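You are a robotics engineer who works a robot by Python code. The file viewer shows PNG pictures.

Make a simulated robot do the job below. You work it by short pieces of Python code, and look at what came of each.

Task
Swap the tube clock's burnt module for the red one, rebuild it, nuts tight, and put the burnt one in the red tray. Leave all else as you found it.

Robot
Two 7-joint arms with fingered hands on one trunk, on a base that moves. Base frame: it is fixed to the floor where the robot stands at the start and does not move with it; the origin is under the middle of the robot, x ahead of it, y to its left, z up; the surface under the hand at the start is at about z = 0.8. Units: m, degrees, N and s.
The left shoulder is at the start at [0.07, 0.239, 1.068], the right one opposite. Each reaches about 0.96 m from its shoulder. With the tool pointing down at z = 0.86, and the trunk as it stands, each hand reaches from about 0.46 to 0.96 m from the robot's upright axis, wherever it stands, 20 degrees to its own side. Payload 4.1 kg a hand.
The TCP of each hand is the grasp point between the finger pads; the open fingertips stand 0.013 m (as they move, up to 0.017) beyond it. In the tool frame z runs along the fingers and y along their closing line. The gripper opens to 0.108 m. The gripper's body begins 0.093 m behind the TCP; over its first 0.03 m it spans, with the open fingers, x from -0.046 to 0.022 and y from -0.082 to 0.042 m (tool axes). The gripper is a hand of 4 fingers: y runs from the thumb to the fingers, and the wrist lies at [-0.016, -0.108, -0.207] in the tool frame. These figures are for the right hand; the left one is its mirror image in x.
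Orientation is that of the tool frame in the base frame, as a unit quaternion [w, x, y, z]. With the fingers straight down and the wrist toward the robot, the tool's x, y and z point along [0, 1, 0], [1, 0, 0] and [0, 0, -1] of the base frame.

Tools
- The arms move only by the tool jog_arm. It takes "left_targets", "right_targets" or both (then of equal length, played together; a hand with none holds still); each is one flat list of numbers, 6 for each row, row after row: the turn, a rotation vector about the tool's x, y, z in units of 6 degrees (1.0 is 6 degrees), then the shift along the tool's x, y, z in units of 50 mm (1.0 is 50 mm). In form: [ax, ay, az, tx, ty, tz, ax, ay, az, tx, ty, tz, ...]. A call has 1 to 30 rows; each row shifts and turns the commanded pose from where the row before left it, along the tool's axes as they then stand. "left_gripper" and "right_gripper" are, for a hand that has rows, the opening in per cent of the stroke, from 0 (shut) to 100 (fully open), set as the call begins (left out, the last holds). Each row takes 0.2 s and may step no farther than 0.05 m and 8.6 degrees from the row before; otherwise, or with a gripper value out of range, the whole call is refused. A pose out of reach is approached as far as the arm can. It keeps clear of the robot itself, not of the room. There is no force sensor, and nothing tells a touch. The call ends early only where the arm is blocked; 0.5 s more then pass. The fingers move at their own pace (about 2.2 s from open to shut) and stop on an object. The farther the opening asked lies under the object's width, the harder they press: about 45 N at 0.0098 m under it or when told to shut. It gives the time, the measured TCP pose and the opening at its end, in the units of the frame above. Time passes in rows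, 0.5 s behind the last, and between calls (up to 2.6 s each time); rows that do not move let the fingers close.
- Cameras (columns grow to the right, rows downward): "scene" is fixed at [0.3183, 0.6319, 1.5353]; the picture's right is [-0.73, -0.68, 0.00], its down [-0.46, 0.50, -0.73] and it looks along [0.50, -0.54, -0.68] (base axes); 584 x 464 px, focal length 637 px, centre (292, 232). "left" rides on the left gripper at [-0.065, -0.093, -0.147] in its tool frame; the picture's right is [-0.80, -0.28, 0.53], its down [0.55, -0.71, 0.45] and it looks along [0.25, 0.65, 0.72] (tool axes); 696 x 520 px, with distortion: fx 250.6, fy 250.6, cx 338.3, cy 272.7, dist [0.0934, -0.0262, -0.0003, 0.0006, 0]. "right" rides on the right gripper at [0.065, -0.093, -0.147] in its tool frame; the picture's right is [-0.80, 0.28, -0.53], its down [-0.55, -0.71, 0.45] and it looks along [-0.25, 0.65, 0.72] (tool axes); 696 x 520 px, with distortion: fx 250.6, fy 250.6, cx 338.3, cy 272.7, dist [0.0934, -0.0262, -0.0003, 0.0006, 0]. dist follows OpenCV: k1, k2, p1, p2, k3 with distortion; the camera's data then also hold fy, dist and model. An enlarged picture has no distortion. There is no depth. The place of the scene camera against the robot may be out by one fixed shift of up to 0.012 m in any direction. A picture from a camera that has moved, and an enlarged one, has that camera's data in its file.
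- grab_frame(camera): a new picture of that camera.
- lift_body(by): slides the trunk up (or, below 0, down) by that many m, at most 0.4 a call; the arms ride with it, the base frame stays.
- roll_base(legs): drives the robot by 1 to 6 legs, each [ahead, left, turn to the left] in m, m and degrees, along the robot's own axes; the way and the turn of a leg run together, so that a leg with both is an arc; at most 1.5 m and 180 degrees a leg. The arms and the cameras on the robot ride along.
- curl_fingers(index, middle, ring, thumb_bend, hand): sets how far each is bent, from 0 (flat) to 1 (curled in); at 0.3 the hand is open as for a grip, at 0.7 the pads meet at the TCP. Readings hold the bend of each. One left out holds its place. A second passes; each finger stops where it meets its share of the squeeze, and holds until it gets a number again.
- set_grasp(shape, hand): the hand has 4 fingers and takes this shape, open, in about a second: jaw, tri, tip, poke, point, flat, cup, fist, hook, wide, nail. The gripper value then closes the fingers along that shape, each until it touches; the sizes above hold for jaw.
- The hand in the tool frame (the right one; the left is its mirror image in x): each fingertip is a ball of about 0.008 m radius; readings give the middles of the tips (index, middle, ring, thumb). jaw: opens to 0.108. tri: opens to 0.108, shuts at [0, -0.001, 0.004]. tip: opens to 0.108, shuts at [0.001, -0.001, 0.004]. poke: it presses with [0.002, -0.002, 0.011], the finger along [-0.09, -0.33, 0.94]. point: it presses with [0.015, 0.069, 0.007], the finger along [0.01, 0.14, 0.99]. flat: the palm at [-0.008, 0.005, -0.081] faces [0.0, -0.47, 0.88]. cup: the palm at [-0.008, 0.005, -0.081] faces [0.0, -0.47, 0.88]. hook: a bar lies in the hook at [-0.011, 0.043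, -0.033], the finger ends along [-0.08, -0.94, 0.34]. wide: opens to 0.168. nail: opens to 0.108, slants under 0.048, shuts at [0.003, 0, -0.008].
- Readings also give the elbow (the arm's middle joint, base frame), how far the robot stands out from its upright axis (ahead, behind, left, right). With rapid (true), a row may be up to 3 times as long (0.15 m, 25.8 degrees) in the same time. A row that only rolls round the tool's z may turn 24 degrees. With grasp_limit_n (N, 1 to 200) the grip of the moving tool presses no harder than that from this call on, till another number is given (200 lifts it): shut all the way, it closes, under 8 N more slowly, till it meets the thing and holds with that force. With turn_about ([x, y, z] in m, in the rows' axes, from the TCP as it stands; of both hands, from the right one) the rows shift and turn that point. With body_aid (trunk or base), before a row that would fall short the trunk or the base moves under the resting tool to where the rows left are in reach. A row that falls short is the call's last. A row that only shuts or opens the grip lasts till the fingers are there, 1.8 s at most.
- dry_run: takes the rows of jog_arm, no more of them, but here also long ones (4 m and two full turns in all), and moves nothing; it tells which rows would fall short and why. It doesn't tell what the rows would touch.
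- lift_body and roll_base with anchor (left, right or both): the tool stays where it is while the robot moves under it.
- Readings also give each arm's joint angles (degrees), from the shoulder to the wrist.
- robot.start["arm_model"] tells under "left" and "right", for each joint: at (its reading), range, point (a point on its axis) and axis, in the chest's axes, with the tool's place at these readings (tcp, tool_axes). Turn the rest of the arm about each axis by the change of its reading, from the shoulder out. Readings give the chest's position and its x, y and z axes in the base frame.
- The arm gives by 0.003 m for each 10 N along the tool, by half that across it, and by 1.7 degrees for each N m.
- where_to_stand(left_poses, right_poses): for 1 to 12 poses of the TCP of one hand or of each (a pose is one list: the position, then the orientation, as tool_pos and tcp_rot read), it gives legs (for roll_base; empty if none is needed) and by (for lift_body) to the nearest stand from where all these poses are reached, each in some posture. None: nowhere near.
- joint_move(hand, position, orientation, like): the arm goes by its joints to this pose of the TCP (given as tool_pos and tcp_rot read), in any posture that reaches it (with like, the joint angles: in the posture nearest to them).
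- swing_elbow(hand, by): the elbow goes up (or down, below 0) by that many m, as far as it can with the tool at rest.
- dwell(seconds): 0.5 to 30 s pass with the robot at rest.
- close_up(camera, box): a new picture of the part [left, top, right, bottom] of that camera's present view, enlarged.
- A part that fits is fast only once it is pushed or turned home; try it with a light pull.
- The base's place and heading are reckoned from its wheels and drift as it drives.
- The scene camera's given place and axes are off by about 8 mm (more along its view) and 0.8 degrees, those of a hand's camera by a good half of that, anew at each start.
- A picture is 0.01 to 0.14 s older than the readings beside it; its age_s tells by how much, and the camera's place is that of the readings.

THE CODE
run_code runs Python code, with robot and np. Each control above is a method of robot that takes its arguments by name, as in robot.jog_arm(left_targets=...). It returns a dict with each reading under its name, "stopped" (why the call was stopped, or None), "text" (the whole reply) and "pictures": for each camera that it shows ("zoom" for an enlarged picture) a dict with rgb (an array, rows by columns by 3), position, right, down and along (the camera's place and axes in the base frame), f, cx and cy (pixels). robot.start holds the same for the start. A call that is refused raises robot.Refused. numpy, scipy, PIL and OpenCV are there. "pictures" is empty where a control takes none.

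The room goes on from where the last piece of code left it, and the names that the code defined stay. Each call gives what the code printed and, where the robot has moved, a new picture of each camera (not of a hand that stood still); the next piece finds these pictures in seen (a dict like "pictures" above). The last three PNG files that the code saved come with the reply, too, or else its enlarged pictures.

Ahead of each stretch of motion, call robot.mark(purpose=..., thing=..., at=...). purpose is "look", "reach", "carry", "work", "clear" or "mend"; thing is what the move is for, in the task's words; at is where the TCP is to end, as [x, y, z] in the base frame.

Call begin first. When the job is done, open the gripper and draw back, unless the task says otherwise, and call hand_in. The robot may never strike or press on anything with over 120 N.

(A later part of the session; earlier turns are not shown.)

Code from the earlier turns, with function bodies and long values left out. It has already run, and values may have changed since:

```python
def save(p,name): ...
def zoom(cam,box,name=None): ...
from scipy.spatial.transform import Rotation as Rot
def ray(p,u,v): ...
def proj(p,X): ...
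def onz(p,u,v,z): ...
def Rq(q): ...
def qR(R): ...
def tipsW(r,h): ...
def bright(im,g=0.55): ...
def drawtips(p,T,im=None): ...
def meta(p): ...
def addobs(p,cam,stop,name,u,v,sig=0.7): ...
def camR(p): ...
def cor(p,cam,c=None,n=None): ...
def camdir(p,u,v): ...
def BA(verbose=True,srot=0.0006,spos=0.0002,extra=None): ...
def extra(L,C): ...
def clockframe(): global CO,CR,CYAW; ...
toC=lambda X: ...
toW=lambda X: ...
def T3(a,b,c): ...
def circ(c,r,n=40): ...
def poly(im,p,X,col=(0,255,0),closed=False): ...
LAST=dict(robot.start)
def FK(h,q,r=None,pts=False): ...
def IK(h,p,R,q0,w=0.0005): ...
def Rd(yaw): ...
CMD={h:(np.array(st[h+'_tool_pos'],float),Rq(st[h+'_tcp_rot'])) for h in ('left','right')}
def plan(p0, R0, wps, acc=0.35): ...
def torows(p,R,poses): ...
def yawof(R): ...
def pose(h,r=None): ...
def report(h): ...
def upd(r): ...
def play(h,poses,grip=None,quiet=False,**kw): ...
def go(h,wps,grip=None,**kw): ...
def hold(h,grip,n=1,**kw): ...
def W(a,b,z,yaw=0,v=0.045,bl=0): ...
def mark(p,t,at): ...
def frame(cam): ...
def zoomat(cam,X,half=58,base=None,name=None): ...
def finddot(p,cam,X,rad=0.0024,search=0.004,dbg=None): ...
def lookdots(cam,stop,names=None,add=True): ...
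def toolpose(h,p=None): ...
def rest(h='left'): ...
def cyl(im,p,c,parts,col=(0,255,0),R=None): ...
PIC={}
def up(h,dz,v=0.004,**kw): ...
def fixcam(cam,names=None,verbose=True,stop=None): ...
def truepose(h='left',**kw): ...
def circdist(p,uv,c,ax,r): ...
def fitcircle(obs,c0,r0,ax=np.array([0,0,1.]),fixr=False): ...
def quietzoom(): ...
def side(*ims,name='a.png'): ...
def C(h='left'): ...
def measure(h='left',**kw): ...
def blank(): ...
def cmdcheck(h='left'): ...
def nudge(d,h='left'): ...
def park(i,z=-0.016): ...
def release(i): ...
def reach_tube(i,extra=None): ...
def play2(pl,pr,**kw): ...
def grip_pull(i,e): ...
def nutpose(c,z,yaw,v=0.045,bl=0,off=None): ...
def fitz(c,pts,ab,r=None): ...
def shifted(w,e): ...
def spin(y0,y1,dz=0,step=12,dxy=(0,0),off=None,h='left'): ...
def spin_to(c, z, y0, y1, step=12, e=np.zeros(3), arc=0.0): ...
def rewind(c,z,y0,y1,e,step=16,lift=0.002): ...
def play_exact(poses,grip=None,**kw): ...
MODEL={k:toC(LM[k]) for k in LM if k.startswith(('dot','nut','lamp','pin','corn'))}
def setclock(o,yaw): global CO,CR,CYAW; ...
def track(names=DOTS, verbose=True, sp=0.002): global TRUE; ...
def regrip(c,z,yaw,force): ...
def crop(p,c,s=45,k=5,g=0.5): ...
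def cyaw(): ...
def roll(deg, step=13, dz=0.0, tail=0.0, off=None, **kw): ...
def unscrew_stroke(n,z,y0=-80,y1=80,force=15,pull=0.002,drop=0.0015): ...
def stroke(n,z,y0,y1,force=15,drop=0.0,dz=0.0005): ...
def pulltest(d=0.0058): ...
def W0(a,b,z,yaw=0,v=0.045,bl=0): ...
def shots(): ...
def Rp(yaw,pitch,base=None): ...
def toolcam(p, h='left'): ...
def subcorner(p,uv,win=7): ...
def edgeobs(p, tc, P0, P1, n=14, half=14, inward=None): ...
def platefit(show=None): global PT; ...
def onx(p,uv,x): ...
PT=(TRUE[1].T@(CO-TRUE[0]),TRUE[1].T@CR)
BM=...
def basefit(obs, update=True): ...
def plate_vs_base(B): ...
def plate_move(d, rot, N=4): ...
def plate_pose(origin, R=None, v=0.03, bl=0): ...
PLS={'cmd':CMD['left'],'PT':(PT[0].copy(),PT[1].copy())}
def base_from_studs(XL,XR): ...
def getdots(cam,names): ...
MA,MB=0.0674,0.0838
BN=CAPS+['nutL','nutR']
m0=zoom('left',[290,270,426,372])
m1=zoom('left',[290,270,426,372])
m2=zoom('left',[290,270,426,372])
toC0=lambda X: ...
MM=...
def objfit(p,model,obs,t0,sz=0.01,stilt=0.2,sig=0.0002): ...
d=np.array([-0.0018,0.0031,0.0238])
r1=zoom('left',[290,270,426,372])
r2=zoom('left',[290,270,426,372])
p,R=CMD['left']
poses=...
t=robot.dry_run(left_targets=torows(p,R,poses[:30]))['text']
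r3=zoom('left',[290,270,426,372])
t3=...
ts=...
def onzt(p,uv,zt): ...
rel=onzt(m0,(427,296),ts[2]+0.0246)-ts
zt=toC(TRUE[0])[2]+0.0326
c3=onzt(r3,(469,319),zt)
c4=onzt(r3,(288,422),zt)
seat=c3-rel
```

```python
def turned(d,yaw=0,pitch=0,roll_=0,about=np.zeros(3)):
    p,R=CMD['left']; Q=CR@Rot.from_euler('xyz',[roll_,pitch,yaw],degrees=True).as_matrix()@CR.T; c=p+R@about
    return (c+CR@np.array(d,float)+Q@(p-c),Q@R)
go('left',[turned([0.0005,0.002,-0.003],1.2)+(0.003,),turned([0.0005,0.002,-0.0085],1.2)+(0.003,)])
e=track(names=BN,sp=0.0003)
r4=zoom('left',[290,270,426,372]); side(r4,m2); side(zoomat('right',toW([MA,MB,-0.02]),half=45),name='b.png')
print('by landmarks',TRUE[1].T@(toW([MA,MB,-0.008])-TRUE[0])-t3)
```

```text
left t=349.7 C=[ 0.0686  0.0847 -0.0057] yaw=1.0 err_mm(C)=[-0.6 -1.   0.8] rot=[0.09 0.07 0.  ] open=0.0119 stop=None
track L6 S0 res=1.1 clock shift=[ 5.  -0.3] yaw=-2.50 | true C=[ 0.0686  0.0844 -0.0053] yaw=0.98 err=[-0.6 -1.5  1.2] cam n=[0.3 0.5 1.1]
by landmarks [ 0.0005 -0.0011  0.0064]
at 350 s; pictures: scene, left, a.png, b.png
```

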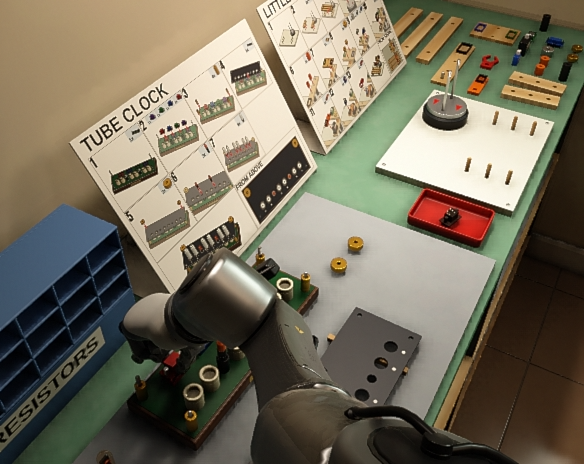

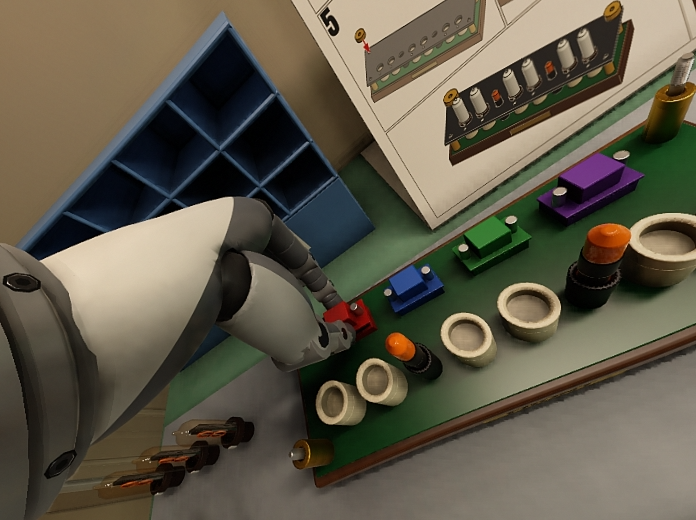

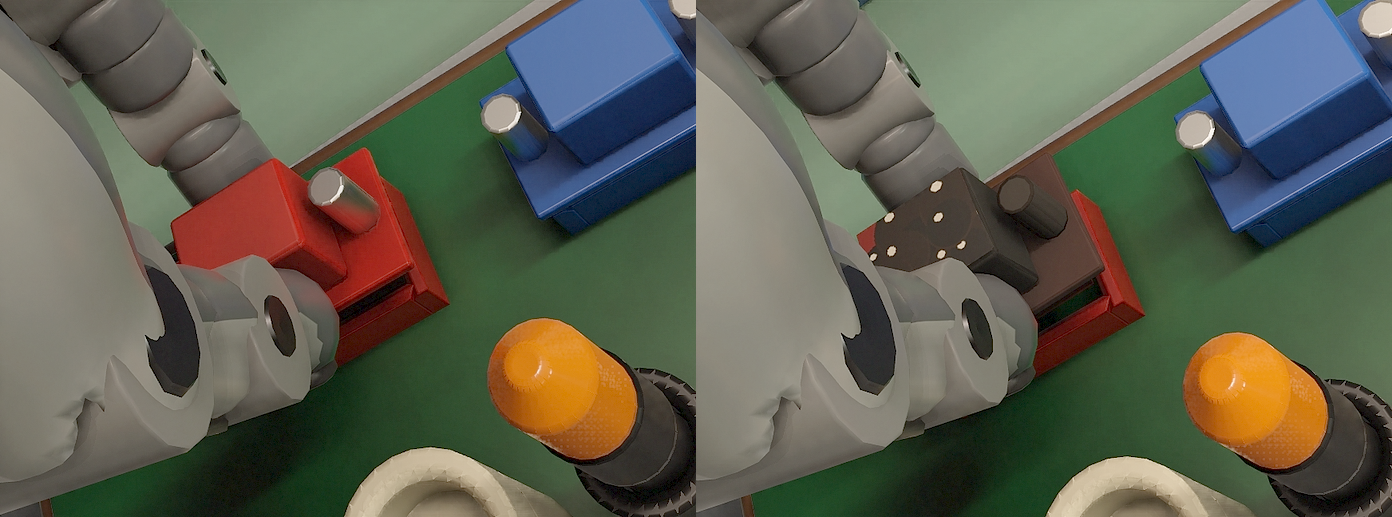

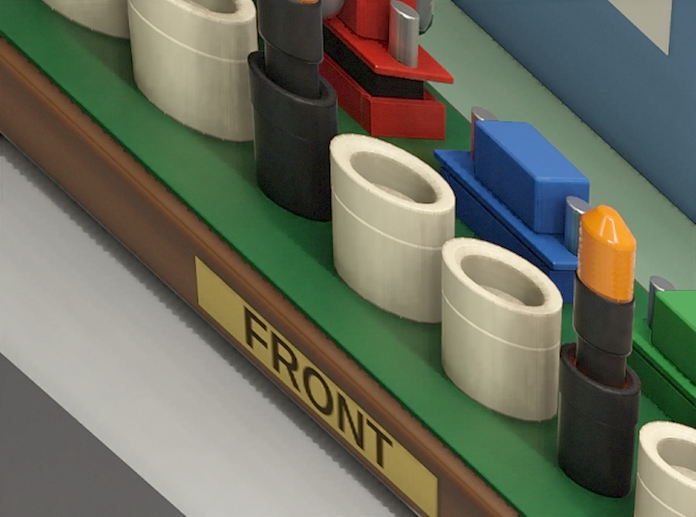

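```python
mark('work','red module',toW([MA,MB,-0.012]))
go('left',[turned([-0.0005,0.0002,-0.004])+(0.003,),turned([-0.0005,0.0002,-0.0108])+(0.003,)])
e=track(names=BN,sp=0.0005)
r5=zoom('left',[290,270,426,372]); side(r5,m1); side(zoomat('right',toW([MA,MB,-0.02]),half=45),name='b.png')
print('by landmarks',TRUE[1].T@(toW([MA,MB,-0.008])-TRUE[0])-t3)
```

```text
left t=351.0 C=[ 0.0692  0.0856 -0.012 ] yaw=0.9 err_mm(C)=[ 0.5 -0.4  5.3] rot=[ 0.07 -0.09 -0.16] open=0.0121 stop=None
track L6 S0 res=1.0 clock shift=[ 5.2 -0.5] yaw=-2.50 | true C=[ 0.0687  0.0847 -0.0114] yaw=0.97 err=[ 0.2 -1.5  5.9] cam n=[-0.5  0.3 -0.3]
by landmarks [ 0.0002 -0.0012  0.0003]
at 351 s; pictures: scene, left, a.png, b.png
```

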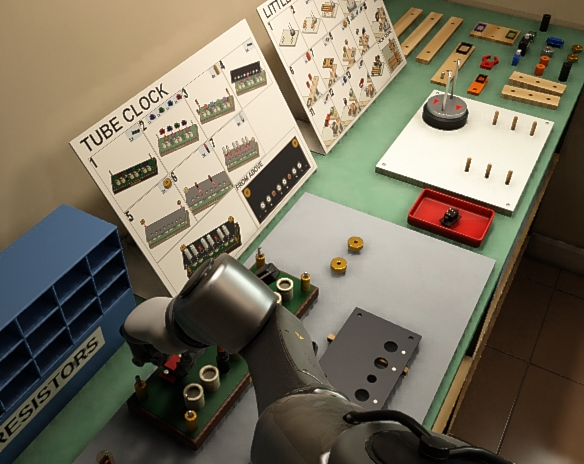

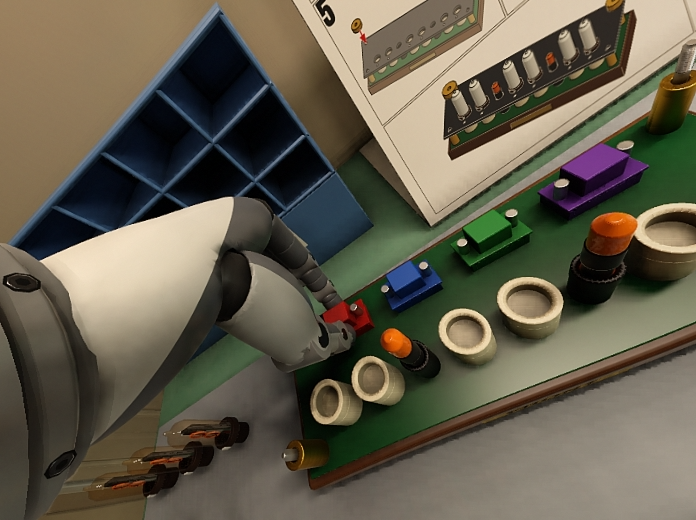

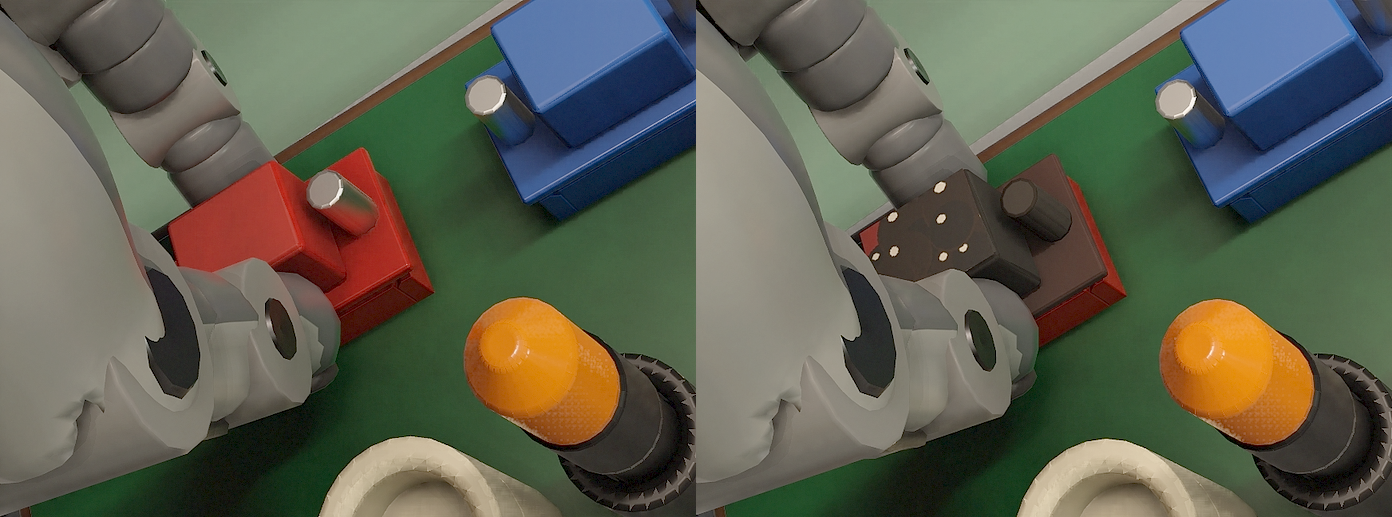

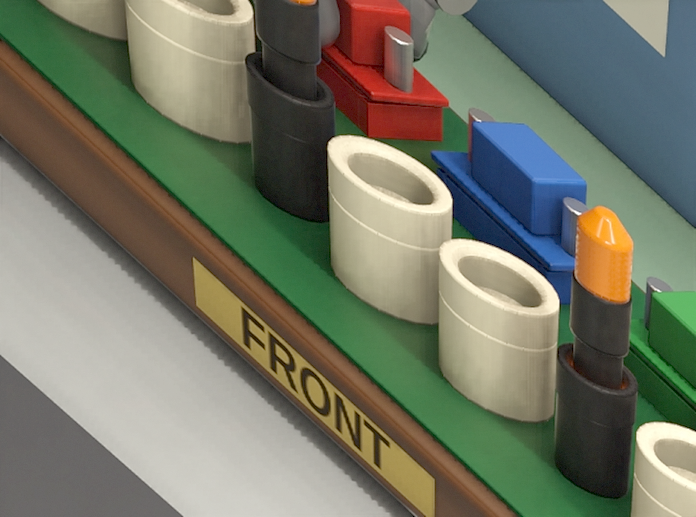

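```python
import inspect
print(CMD['left'], C())
```

```text
(array([0.7465, 0.3838, 0.8484]), array([[-0.2192,  0.9757,  0.    ],
       [ 0.9757,  0.2192, -0.    ],
       [ 0.    ,  0.    , -1.    ]])) [ 0.0685  0.0862 -0.0173]
at 351 s; pictures: none, as the robot has not moved
```

```python
print([k for k in PIC.keys()])
print({k:np.round(v,4) for k,v in MODEL.items()})
f=frame('left'); save(f,'f.png')
z=zoom('left',[290,270,426,372],'z1.png')
zr=zoomat('right',toW([0.0674,0.06,-0.012]),half=58,name='z2.png')
```

```text
['t0grip', 't0up', 't0upR', 't0upS', 't0down', 't0rel', 't1pre', 't1grip', 't1up', 't1down', 't1rel', 't2grip', 't2up', 't2down', 't2rel', 't3grip', 't3up', 't3down', 't3rel', 'mod1', 't4grip', 't4up', 't4down', 't4rel', 't5grip', 't5up', 'nutR0', 't5down', 't5rel', 'nutopen', 'nutLfree', 'nutLrel', 'nutRrel', 'plate0']
{'cornFR': array([-0.0112, -0.1452,  0.    ]), 'dot0': array([0.    , 0.1058, 0.    ]), 'dot1': array([0.    , 0.0739, 0.    ]), 'dot2': array([-0.   ,  0.016, -0.   ]), 'dot3': array([-0.   , -0.016,  0.   ]), 'dot4': array([-0.    , -0.0738, -0.    ]), 'dot5': array([ 0.    , -0.1058, -0.    ]), 'lamp1': array([0.0188, 0.0439, 0.0291]), 'lamp2': array([ 0.0183, -0.0449,  0.0294]), 'nutL': array([0.081 , 0.1338, 0.0126]), 'nutR': array([ 0.0809, -0.1337,  0.0126]), 'pinR': array([ 0.0007, -0.1336,  0.0023]), 'cap00': array([ 0.0674,  0.0428, -0.0098]), 'cap01': array([ 0.0674,  0.0134, -0.0098]), 'cap10': array([ 0.0674, -0.013 , -0.0098]), 'cap11': array([ 0.0674, -0.0424, -0.0098]), 'cap20': array([ 0.0674, -0.0687, -0.0098]), 'cap21': array([ 0.0674, -0.0981, -0.0098])}
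at 351 s; pictures: f.png, z1.png, z2.png
```

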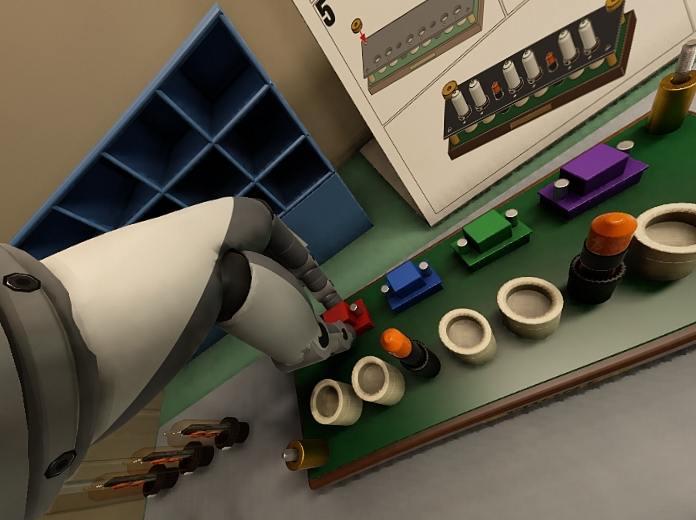

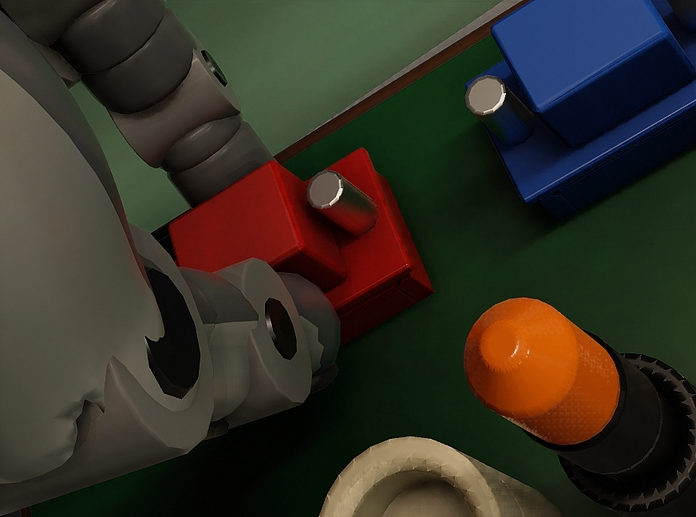

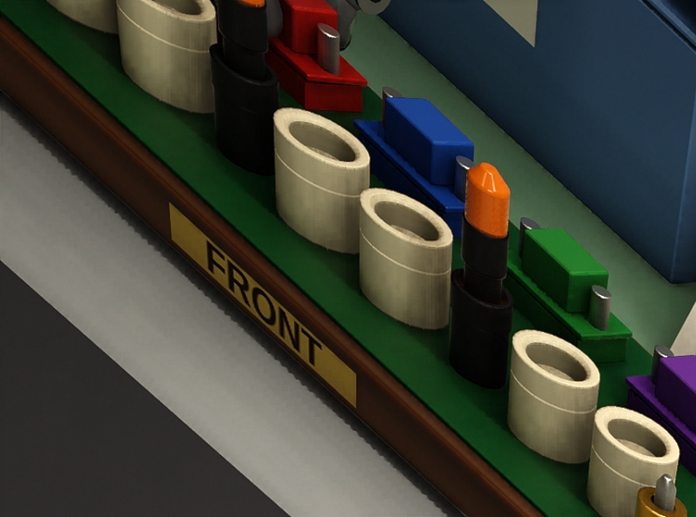

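```python
e=track(names=BN)
print(BN)
z=zoom('left',[290,270,426,372])
print('red cap on z=-0.0098', toC(onz(cor(z,'left',n=TRUE[2]),325,189,CO[2]-0.0098)), 'blue cap', toC(onz(cor(z,'left',n=TRUE[2]),485,96,CO[2]-0.0098)))
zr=zoomat('right',toW([0.0674,0.066,-0.014]),half=22,name='z2.png')
for X in [(0.0674,0.0691,-0.0098),(0.0674,0.0428,-0.0098)]:
    print(X,proj(cor(zr,'right'),toW(X)))
```

```text
track L6 S0 res=1.2 clock shift=[ 5.7 -0.9] yaw=-2.50 | true C=[ 0.0687  0.0847 -0.0114] yaw=0.97 err=[ 0.7 -1.8  5.9] cam n=[-0.1  0.  -0.3]
['cap00', 'cap01', 'cap10', 'cap11', 'cap20', 'cap21', 'nutL', 'nutR']
red cap on z=-0.0098 [ 0.0681  0.0691 -0.0098] blue cap [ 0.0675  0.043  -0.0098]
(0.0674, 0.0691, -0.0098) [330.9121  71.2807]
(0.0674, 0.0428, -0.0098) [495.4224 227.2784]
at 351 s; pictures: z2.png
```

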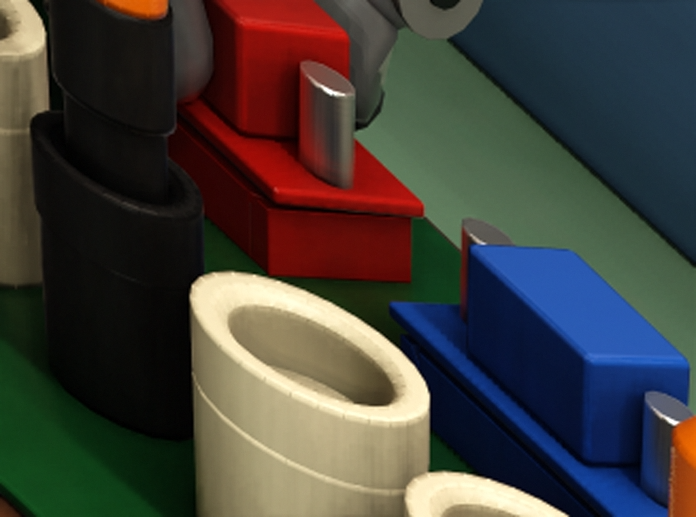

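```python
PIC['redpressR']=zr; PIC['redpressL']=z
p,R=CMD['left']
tgt=p+np.array([0,0,0.0083])
mark('work','red module',tgt)
go('left',[(tgt,R,0.003)])
rest()
e=track(names=BN)
z2=zoom('left',[290,270,426,372])
zr2=zoomat('right',toW([0.0674,0.066,-0.014]),half=22)
side(z,z2,name='a.png'); side(zr,zr2,name='b.png')
for X in [(0.0674,0.0691,-0.0098),(0.0674,0.0428,-0.0098)]:
    print(X,proj(cor(zr2,'right'),toW(X)))
```

```text
left t=352.1 C=[ 0.0683  0.0848 -0.0118] yaw=1.1 err_mm(C)=[ 0.2 -1.8 -2.8] rot=[0.09 0.07 0.  ] open=0.0117 stop=None
rest C=[ 0.0697  0.0852 -0.0104] err_mm=[ 1.59 -1.36 -1.4 ] rot=[ 0.12  0.09 -0.08]
track L6 S0 res=1.0 clock shift=[ 6.3 -0.1] yaw=-2.87 | true C=[ 0.0685  0.0848 -0.01  ] yaw=1.36 err=[ 1.5 -1.4 -1. ] cam n=[-0.  -0.1  0.3]
(0.0674, 0.0691, -0.0098) [330.0364  66.5848]
(0.0674, 0.0428, -0.0098) [493.5813 223.0337]
at 352 s; pictures: scene, a.png, b.png
```

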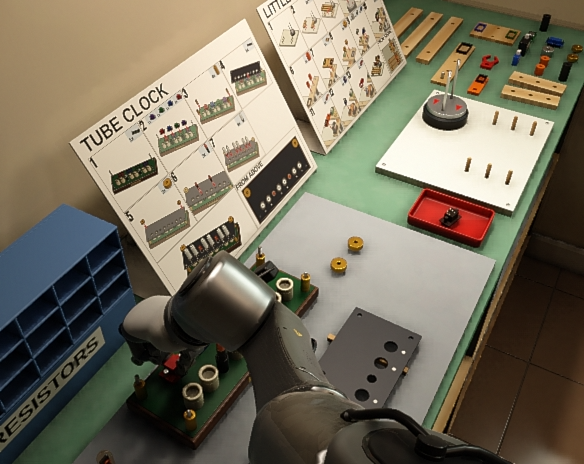

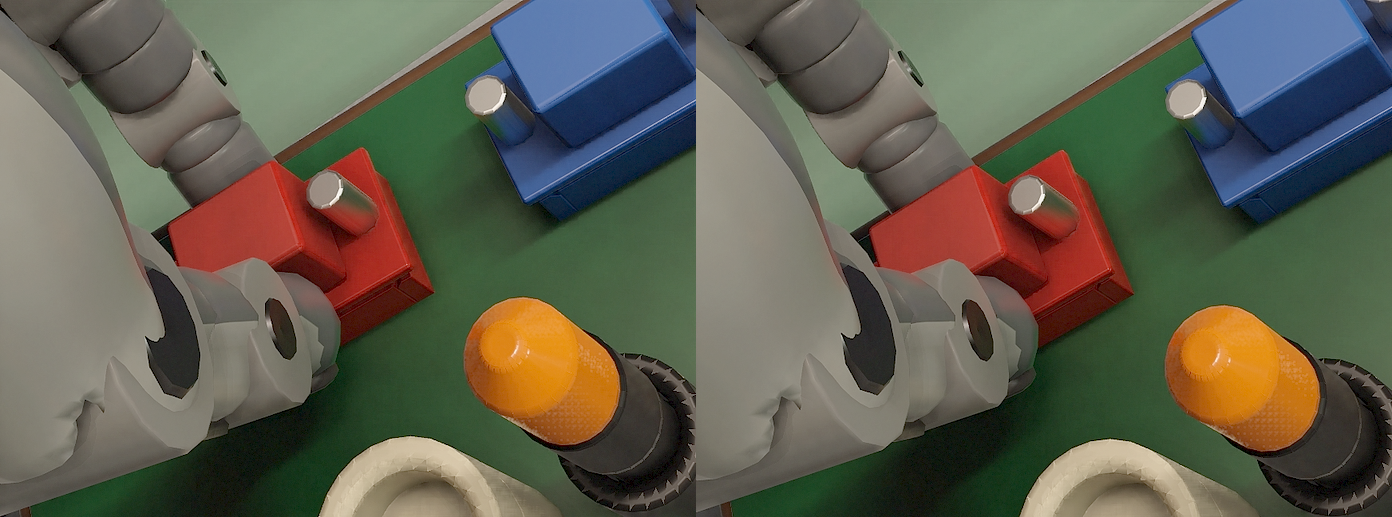

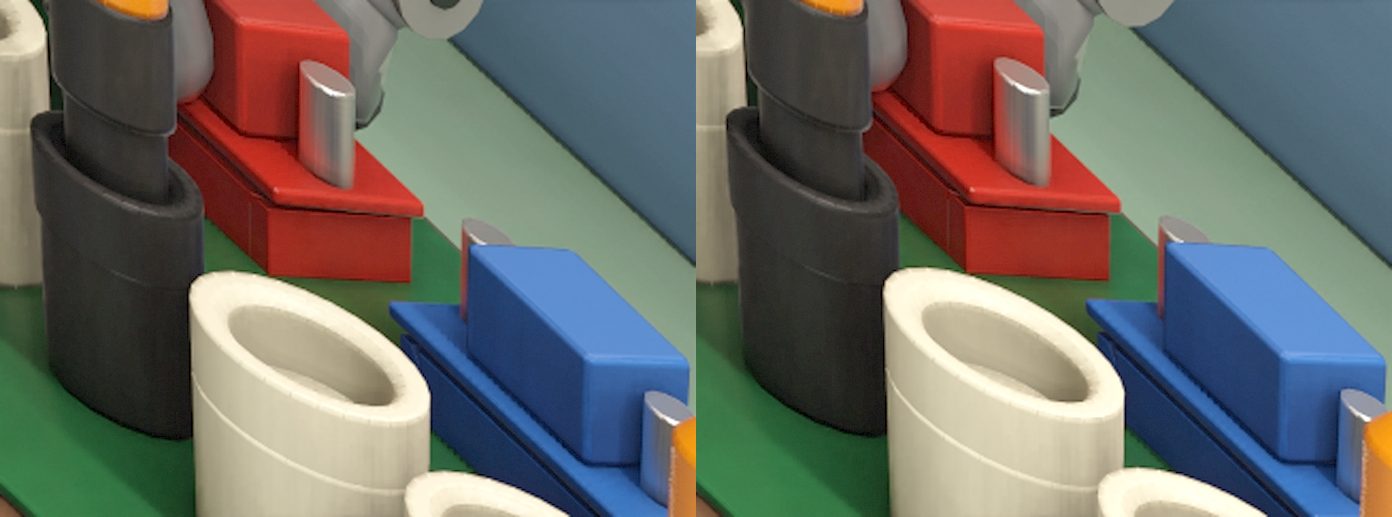

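```python
p,R=CMD['left']
tgt=p+np.array([0,0,0.0012])
mark('work','red module',tgt)
go('left',[(tgt,R,0.002)])
rest()
e=track(names=BN)
z3=zoom('left',[290,270,426,372])
zr3=zoomat('right',toW([0.0674,0.066,-0.014]),half=22)
side(z2,z3,name='a.png'); side(zr2,zr3,name='b.png')
```

```text
left t=353.6 C=[ 0.0685  0.0853 -0.0062] yaw=1.4 err_mm(C)=[ 1.5 -0.9  1.6] rot=[0.09 0.07 0.  ] open=0.0124 stop=None
rest C=[ 0.0683  0.0853 -0.0058] err_mm=[ 1.31 -0.84  1.99] rot=[ 0.14  0.05 -0.09]
track L6 S0 res=1.1 clock shift=[ 6.4 -0.1] yaw=-2.90 | true C=[ 0.068   0.0854 -0.0055] yaw=1.37 err=[ 1.3 -0.8  2.3] cam n=[-0.  -0.   0.2]
at 354 s; pictures: scene, left, a.png, b.png
```

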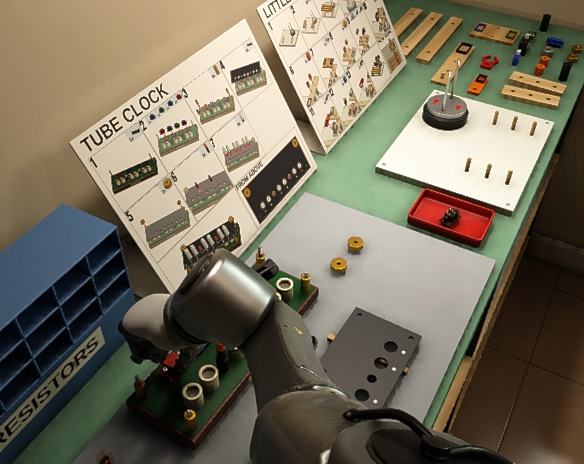

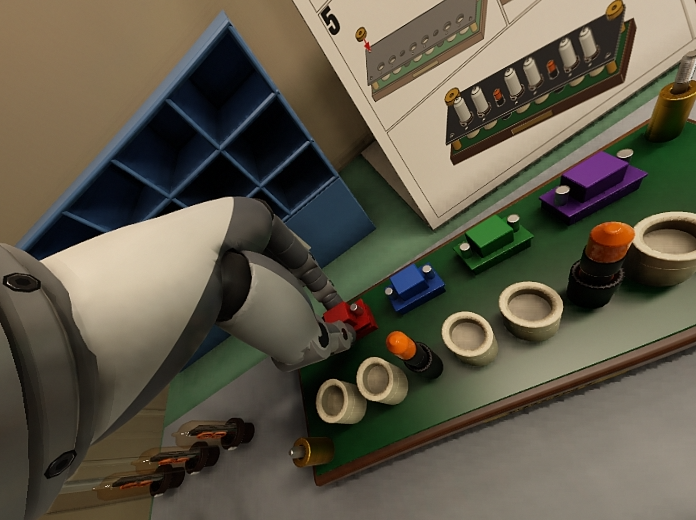

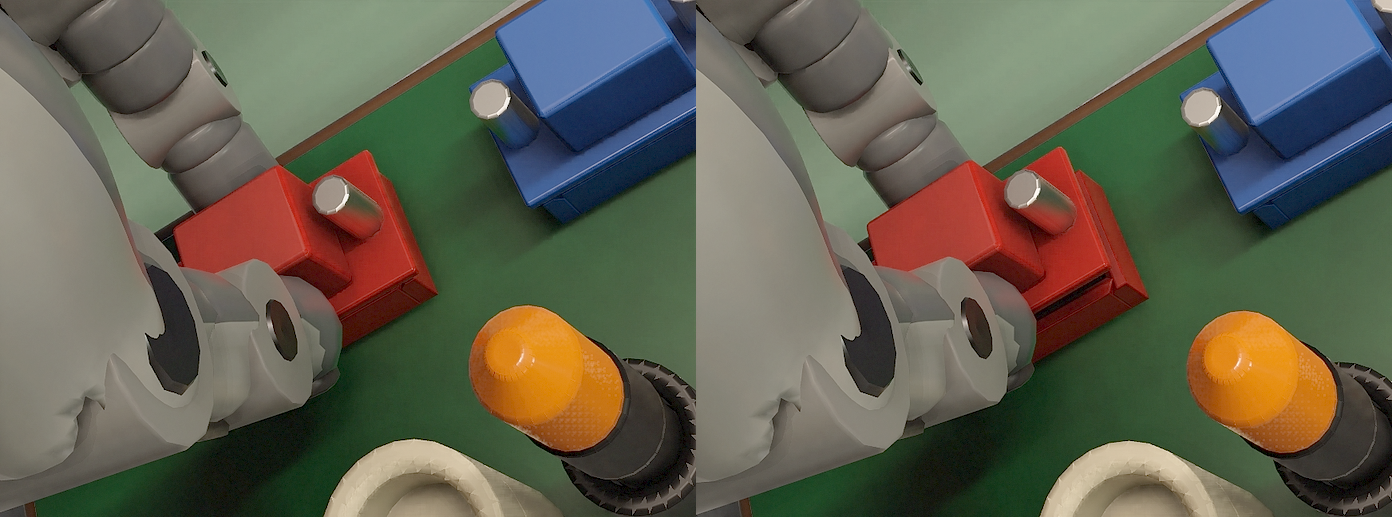

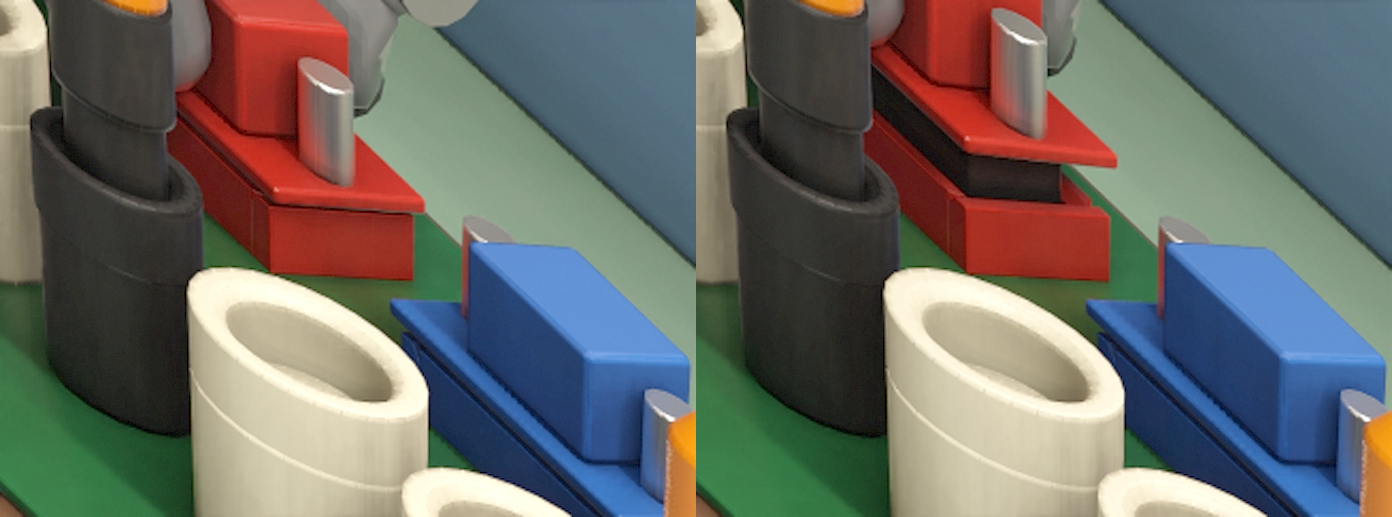

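```python
p,R=CMD['left']
tgt=p+np.array([0,0,0.0075])
mark('mend','red module',tgt)
go('left',[(tgt,R,0.004)])
rest()
e=track(names=BN)
z4=zoom('left',[290,270,426,372])
zr4=zoomat('right',toW([0.0674,0.066,-0.014]),half=22)
side(z3,z4,name='a.png'); side(zr3,zr4,name='b.png')
```

```text
left t=354.5 C=[0.068  0.0858 0.0009] yaw=1.3 err_mm(C)=[ 1.2 -0.3  1.2] rot=[ 0.09  0.07 -0.16] open=0.0123 stop=None
rest C=[0.0684 0.0835 0.0025] err_mm=[ 1.68 -2.63  2.84] rot=[ 0.06 -0.11 -0.14]
track L7 S0 res=64.2 clock shift=[ 6.4 -1.6] yaw=-3.03 | true C=[0.0682 0.0853 0.0021] yaw=1.45 err=[ 1.6 -2.5  2.4] cam n=[-0.   0.2 -0.4]
at 355 s; pictures: scene, left, a.png, b.png
```

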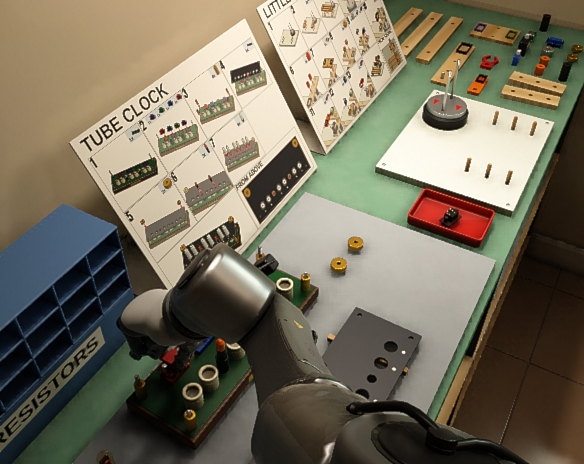

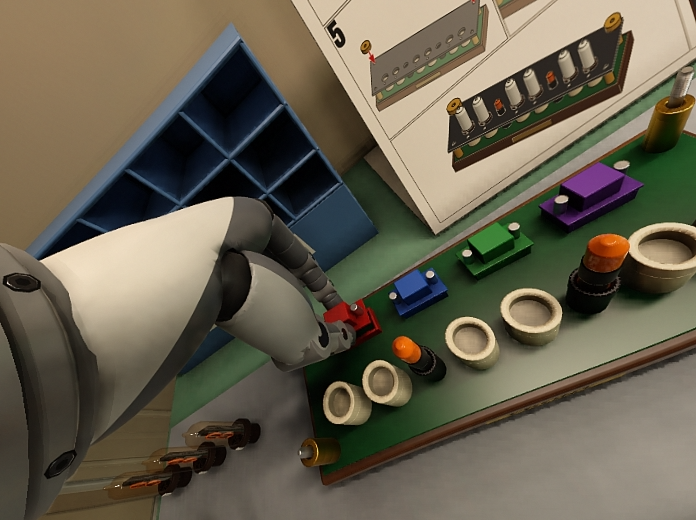

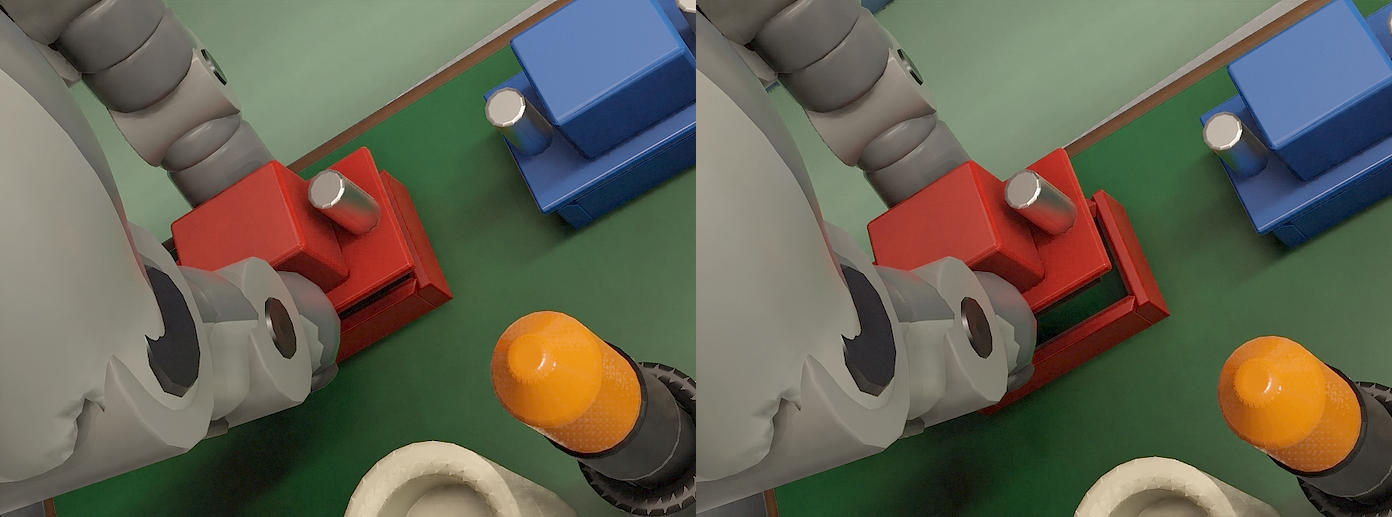

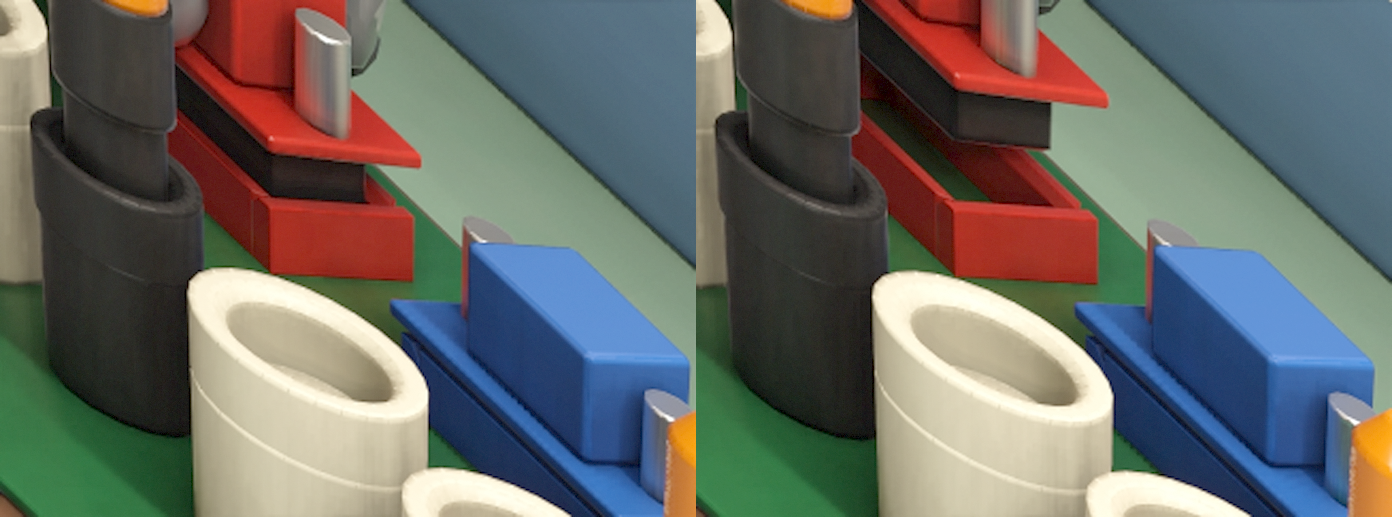

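```python
p,R=CMD['left']
tgt=p.copy(); tgt[2]=CO[2]-0.0180
tgt=tgt+CR@np.array([-0.0003,-0.0002,0])
mark('work','red module',tgt)
go('left',[(tgt,R,0.004)])
rest()
e=track(names=BN)
z5=zoom('left',[290,270,426,372])
zr5=zoomat('right',toW([0.0674,0.066,-0.014]),half=22)
side(z,z5,name='a.png'); side(zr,zr5,name='b.png')
```

```text
left t=356.0 C=[ 0.0674  0.0859 -0.0114] yaw=1.4 err_mm(C)=[ 1.1 -1.7  6.6] rot=[-0.03 -0.32 -0.16] open=0.0116 stop=None
rest C=[ 0.0677  0.0862 -0.0123] err_mm=[ 1.5  -1.44  5.69] rot=[ 0.11 -0.35 -0.12]
track L6 S0 res=1.0 clock shift=[ 6.6 -0.5] yaw=-2.88 | true C=[ 0.0678  0.0848 -0.011 ] yaw=1.33 err=[ 1.5 -1.6  7. ] cam n=[ 0.  -0.1  1.3]
at 356 s; pictures: scene, left, a.png, b.png
```

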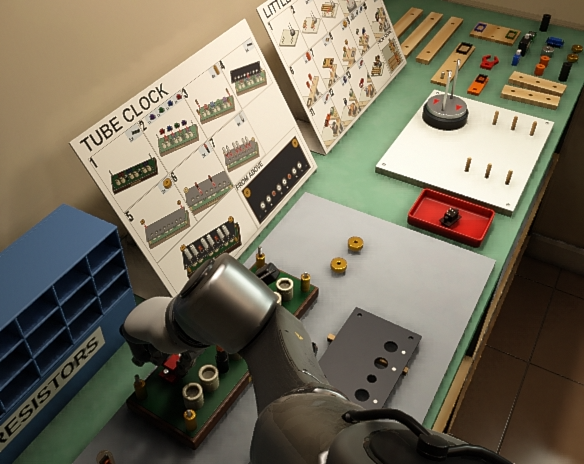

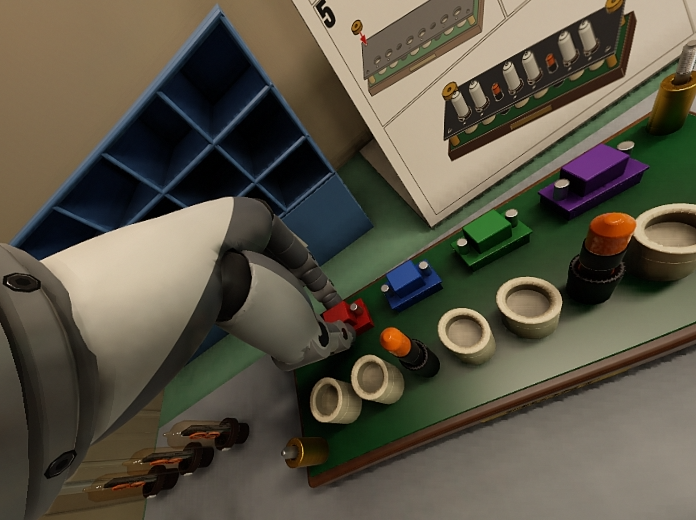

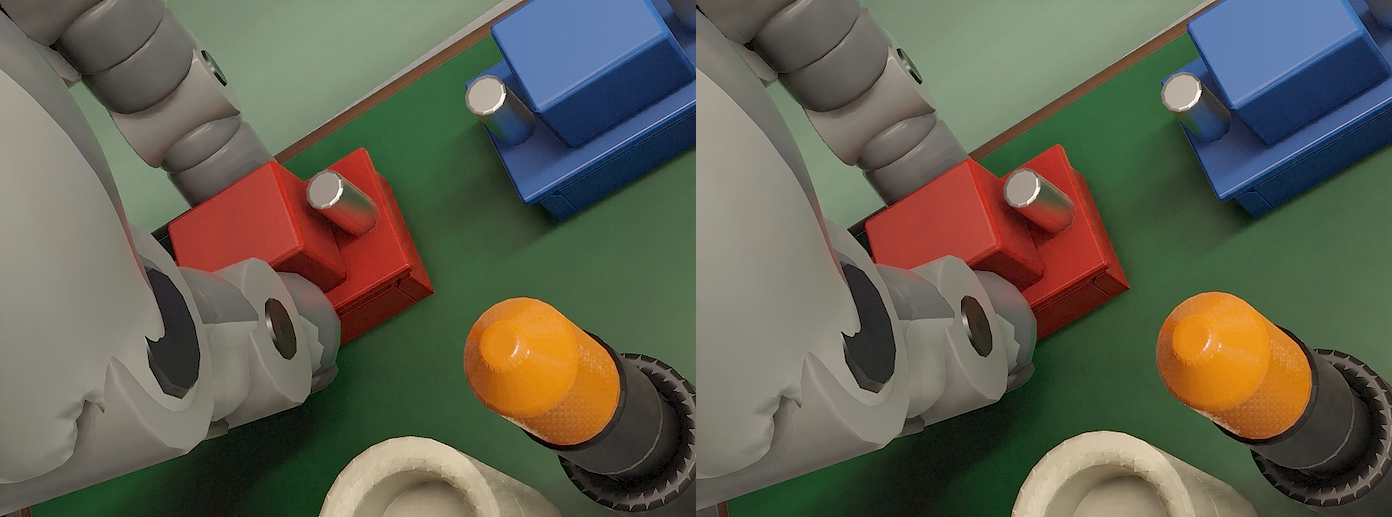

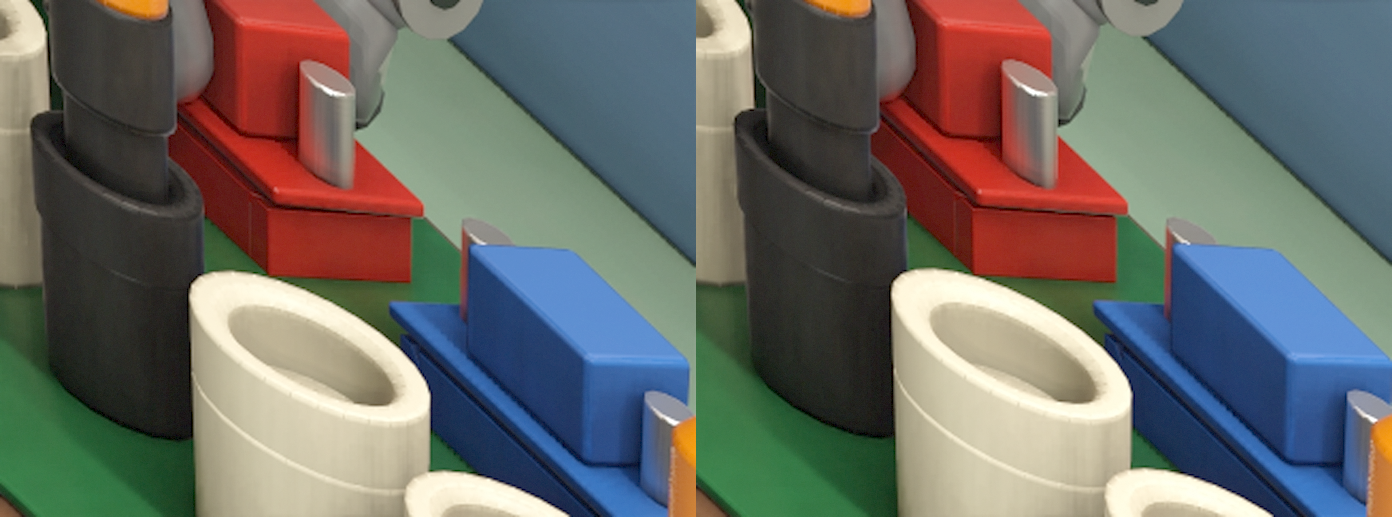

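```python
p,R=CMD['left']
tgt=p.copy(); tgt[2]=CO[2]-0.0102
mark('work','red module',tgt)
go('left',[(tgt,R,0.003)])
rest()
e=track(names=BN)
z6=zoom('left',[290,270,426,372])
zr6=zoomat('right',toW([0.0674,0.066,-0.014]),half=22)
side(z5,z6,name='a.png'); side(zr5,zr6,name='b.png')
print(PLS, PT, BM)
```

```text
left t=357.1 C=[ 0.0663  0.0847 -0.0117] yaw=1.4 err_mm(C)=[ 0.  -1.7 -1.5] rot=[0.01 0.16 0.  ] open=0.0114 stop=None
rest C=[ 0.0663  0.084  -0.0098] err_mm=[ 0.07 -2.37  0.39] rot=[ 0.08  0.01 -0.23]
track L6 S0 res=1.3 clock shift=[ 5.4 -1.4] yaw=-2.82 | true C=[ 0.0677  0.085  -0.0102] yaw=1.16 err=[ 0.2 -2.2  0. ] cam n=[ 0.1  0.1 -0.4]
{'cmd': (array([0.5661, 0.2448, 0.8165]), array([[-0.2136,  0.9769, -0.0057],
       [ 0.9757,  0.2131, -0.0519],
       [-0.0495, -0.0166, -0.9986]])), 'PT': (array([ 0.0081, -0.0341, -0.0041]), array([[ 0.0017,  0.9986, -0.0536],
       [ 0.9995, -0.0034, -0.0302],
       [-0.0304, -0.0536, -0.9981]])), 'world': (array([0.5305, 0.2449, 0.8231]), array([[ 0.9769, -0.2137, -0.0034],
       [ 0.2137,  0.9769,  0.0002],
       [ 0.0033, -0.0009,  1.    ]]))} (array([ 0.0079, -0.0347, -0.0057]), array([[ 0.0005,  0.9991, -0.0429],
       [ 0.9999, -0.0012, -0.0163],
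       [-0.0163, -0.0429, -0.9989]])) {'studR': array([ 0.0809, -0.1337,  0.0126]), 'studL': array([0.081 , 0.1338, 0.0126]), 'pinR': array([ 0.0006, -0.1337,  0.0023]), 'pinL': array([0.0006, 0.1337, 0.0023]), 'lamp2': array([ 0.0186, -0.0447,  0.0293]), 'lamp1': array([0.0186, 0.0445, 0.0293]), 'pcbFR': array([-0.0102, -0.1447, -0.0326]), 'pcbFL': array([-0.0102,  0.1447, -0.0326])}
at 357 s; pictures: scene, a.png, b.png
```

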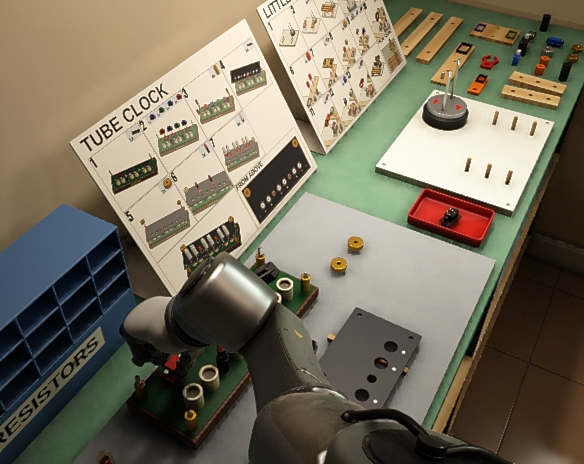

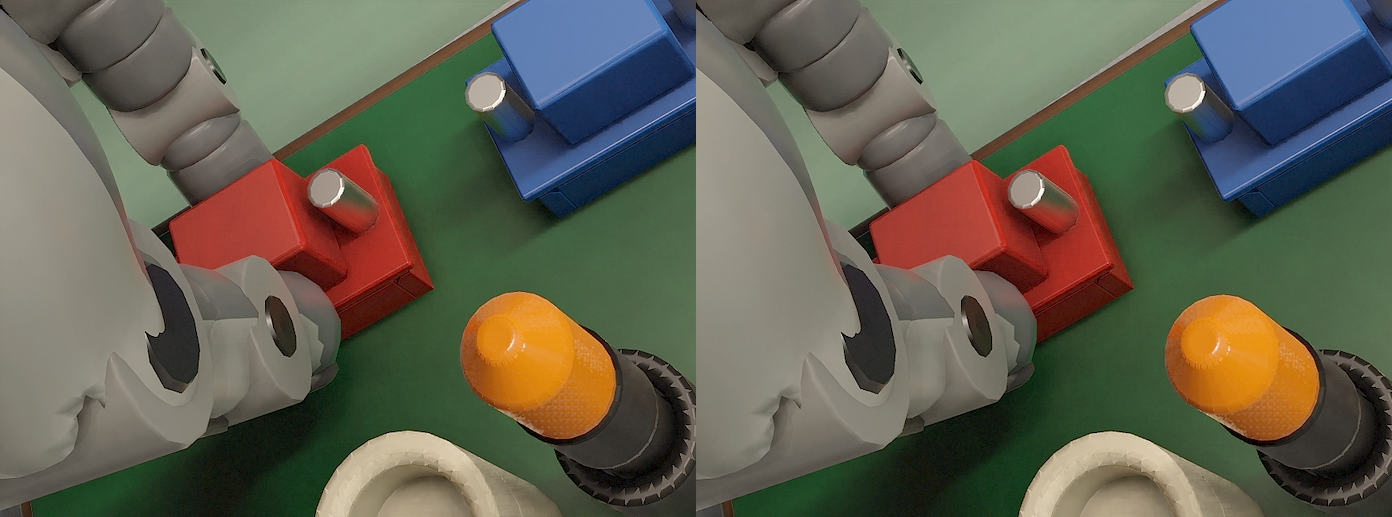

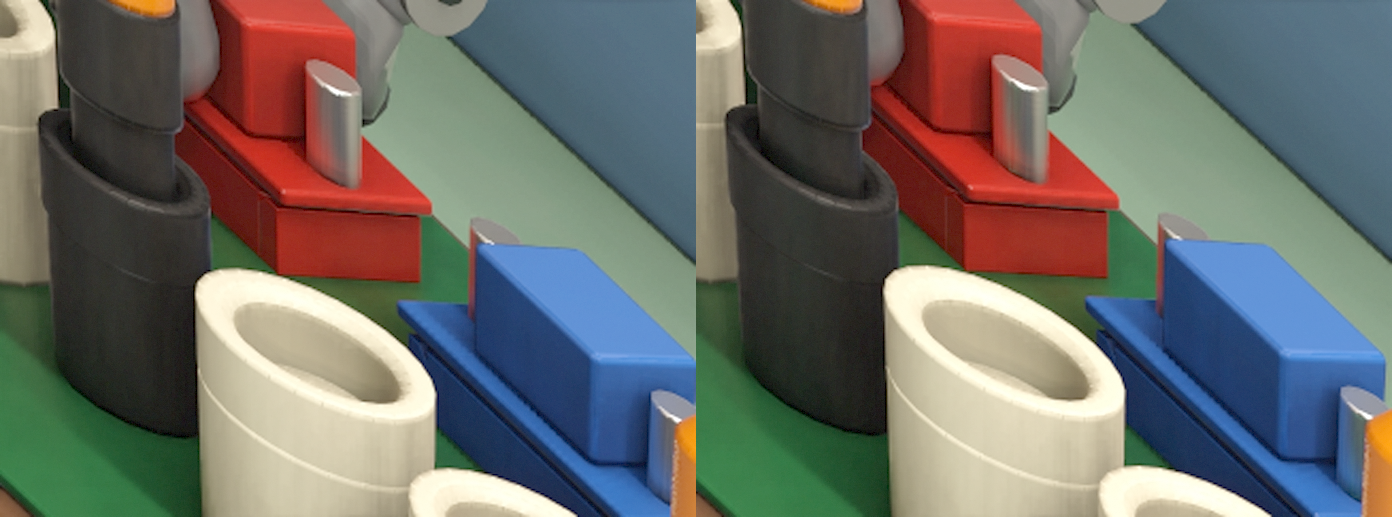

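```python
p,R=CMD['left']
mark('clear','red module',p+[0,0,0.065])
hold('left',23.5)
PO,PR=PLS['world']; pyaw=np.degrees(np.arctan2(PR[1,0],PR[0,0]))
hov=PO+PR@np.array([0.029,-0.008,0])+[0,0,0.05]
print(toC(hov),pyaw)
mark('reach','top plate',hov)
mid=hov.copy(); mid[2]=CO[2]+0.066
go('left',[(p+[0,0,0.025],R,0.012,0.0),(p+[0,0,0.078],R,0.04,0.03),(mid,Rd(pyaw),0.045,0.04),(hov,Rd(pyaw),0.03)])
r=upd(robot.set_grasp(shape='wide',hand='left'))
rest()
zr7=zoomat('right',toW([0.0674,0.066,-0.014]),half=22,name='b.png')
f=frame('left'); save(f,'f.png')
```

```text
left t=358.6 C=[ 0.0677  0.0868 -0.0081] yaw=1.4 err_mm(C)=[ 0.1 -0.5  2.1] rot=[-0.  0.  0.] open=0.0282 stop=None
[-0.142  -0.014   0.0075] 12.338777864128863
left t=361.4 C=[-0.1426 -0.0143  0.0067] yaw=1.1 err_mm(C)=[-0.6 -0.2 -0.8] rot=[ 0.15 -0.18  0.  ] open=0.0273 stop=None
rest C=[-0.142  -0.015   0.0085] err_mm=[ 0.06 -0.99  0.95] rot=[ 0.11 -0.23 -0.14]
at 362 s; pictures: scene, left, b.png, f.png
```

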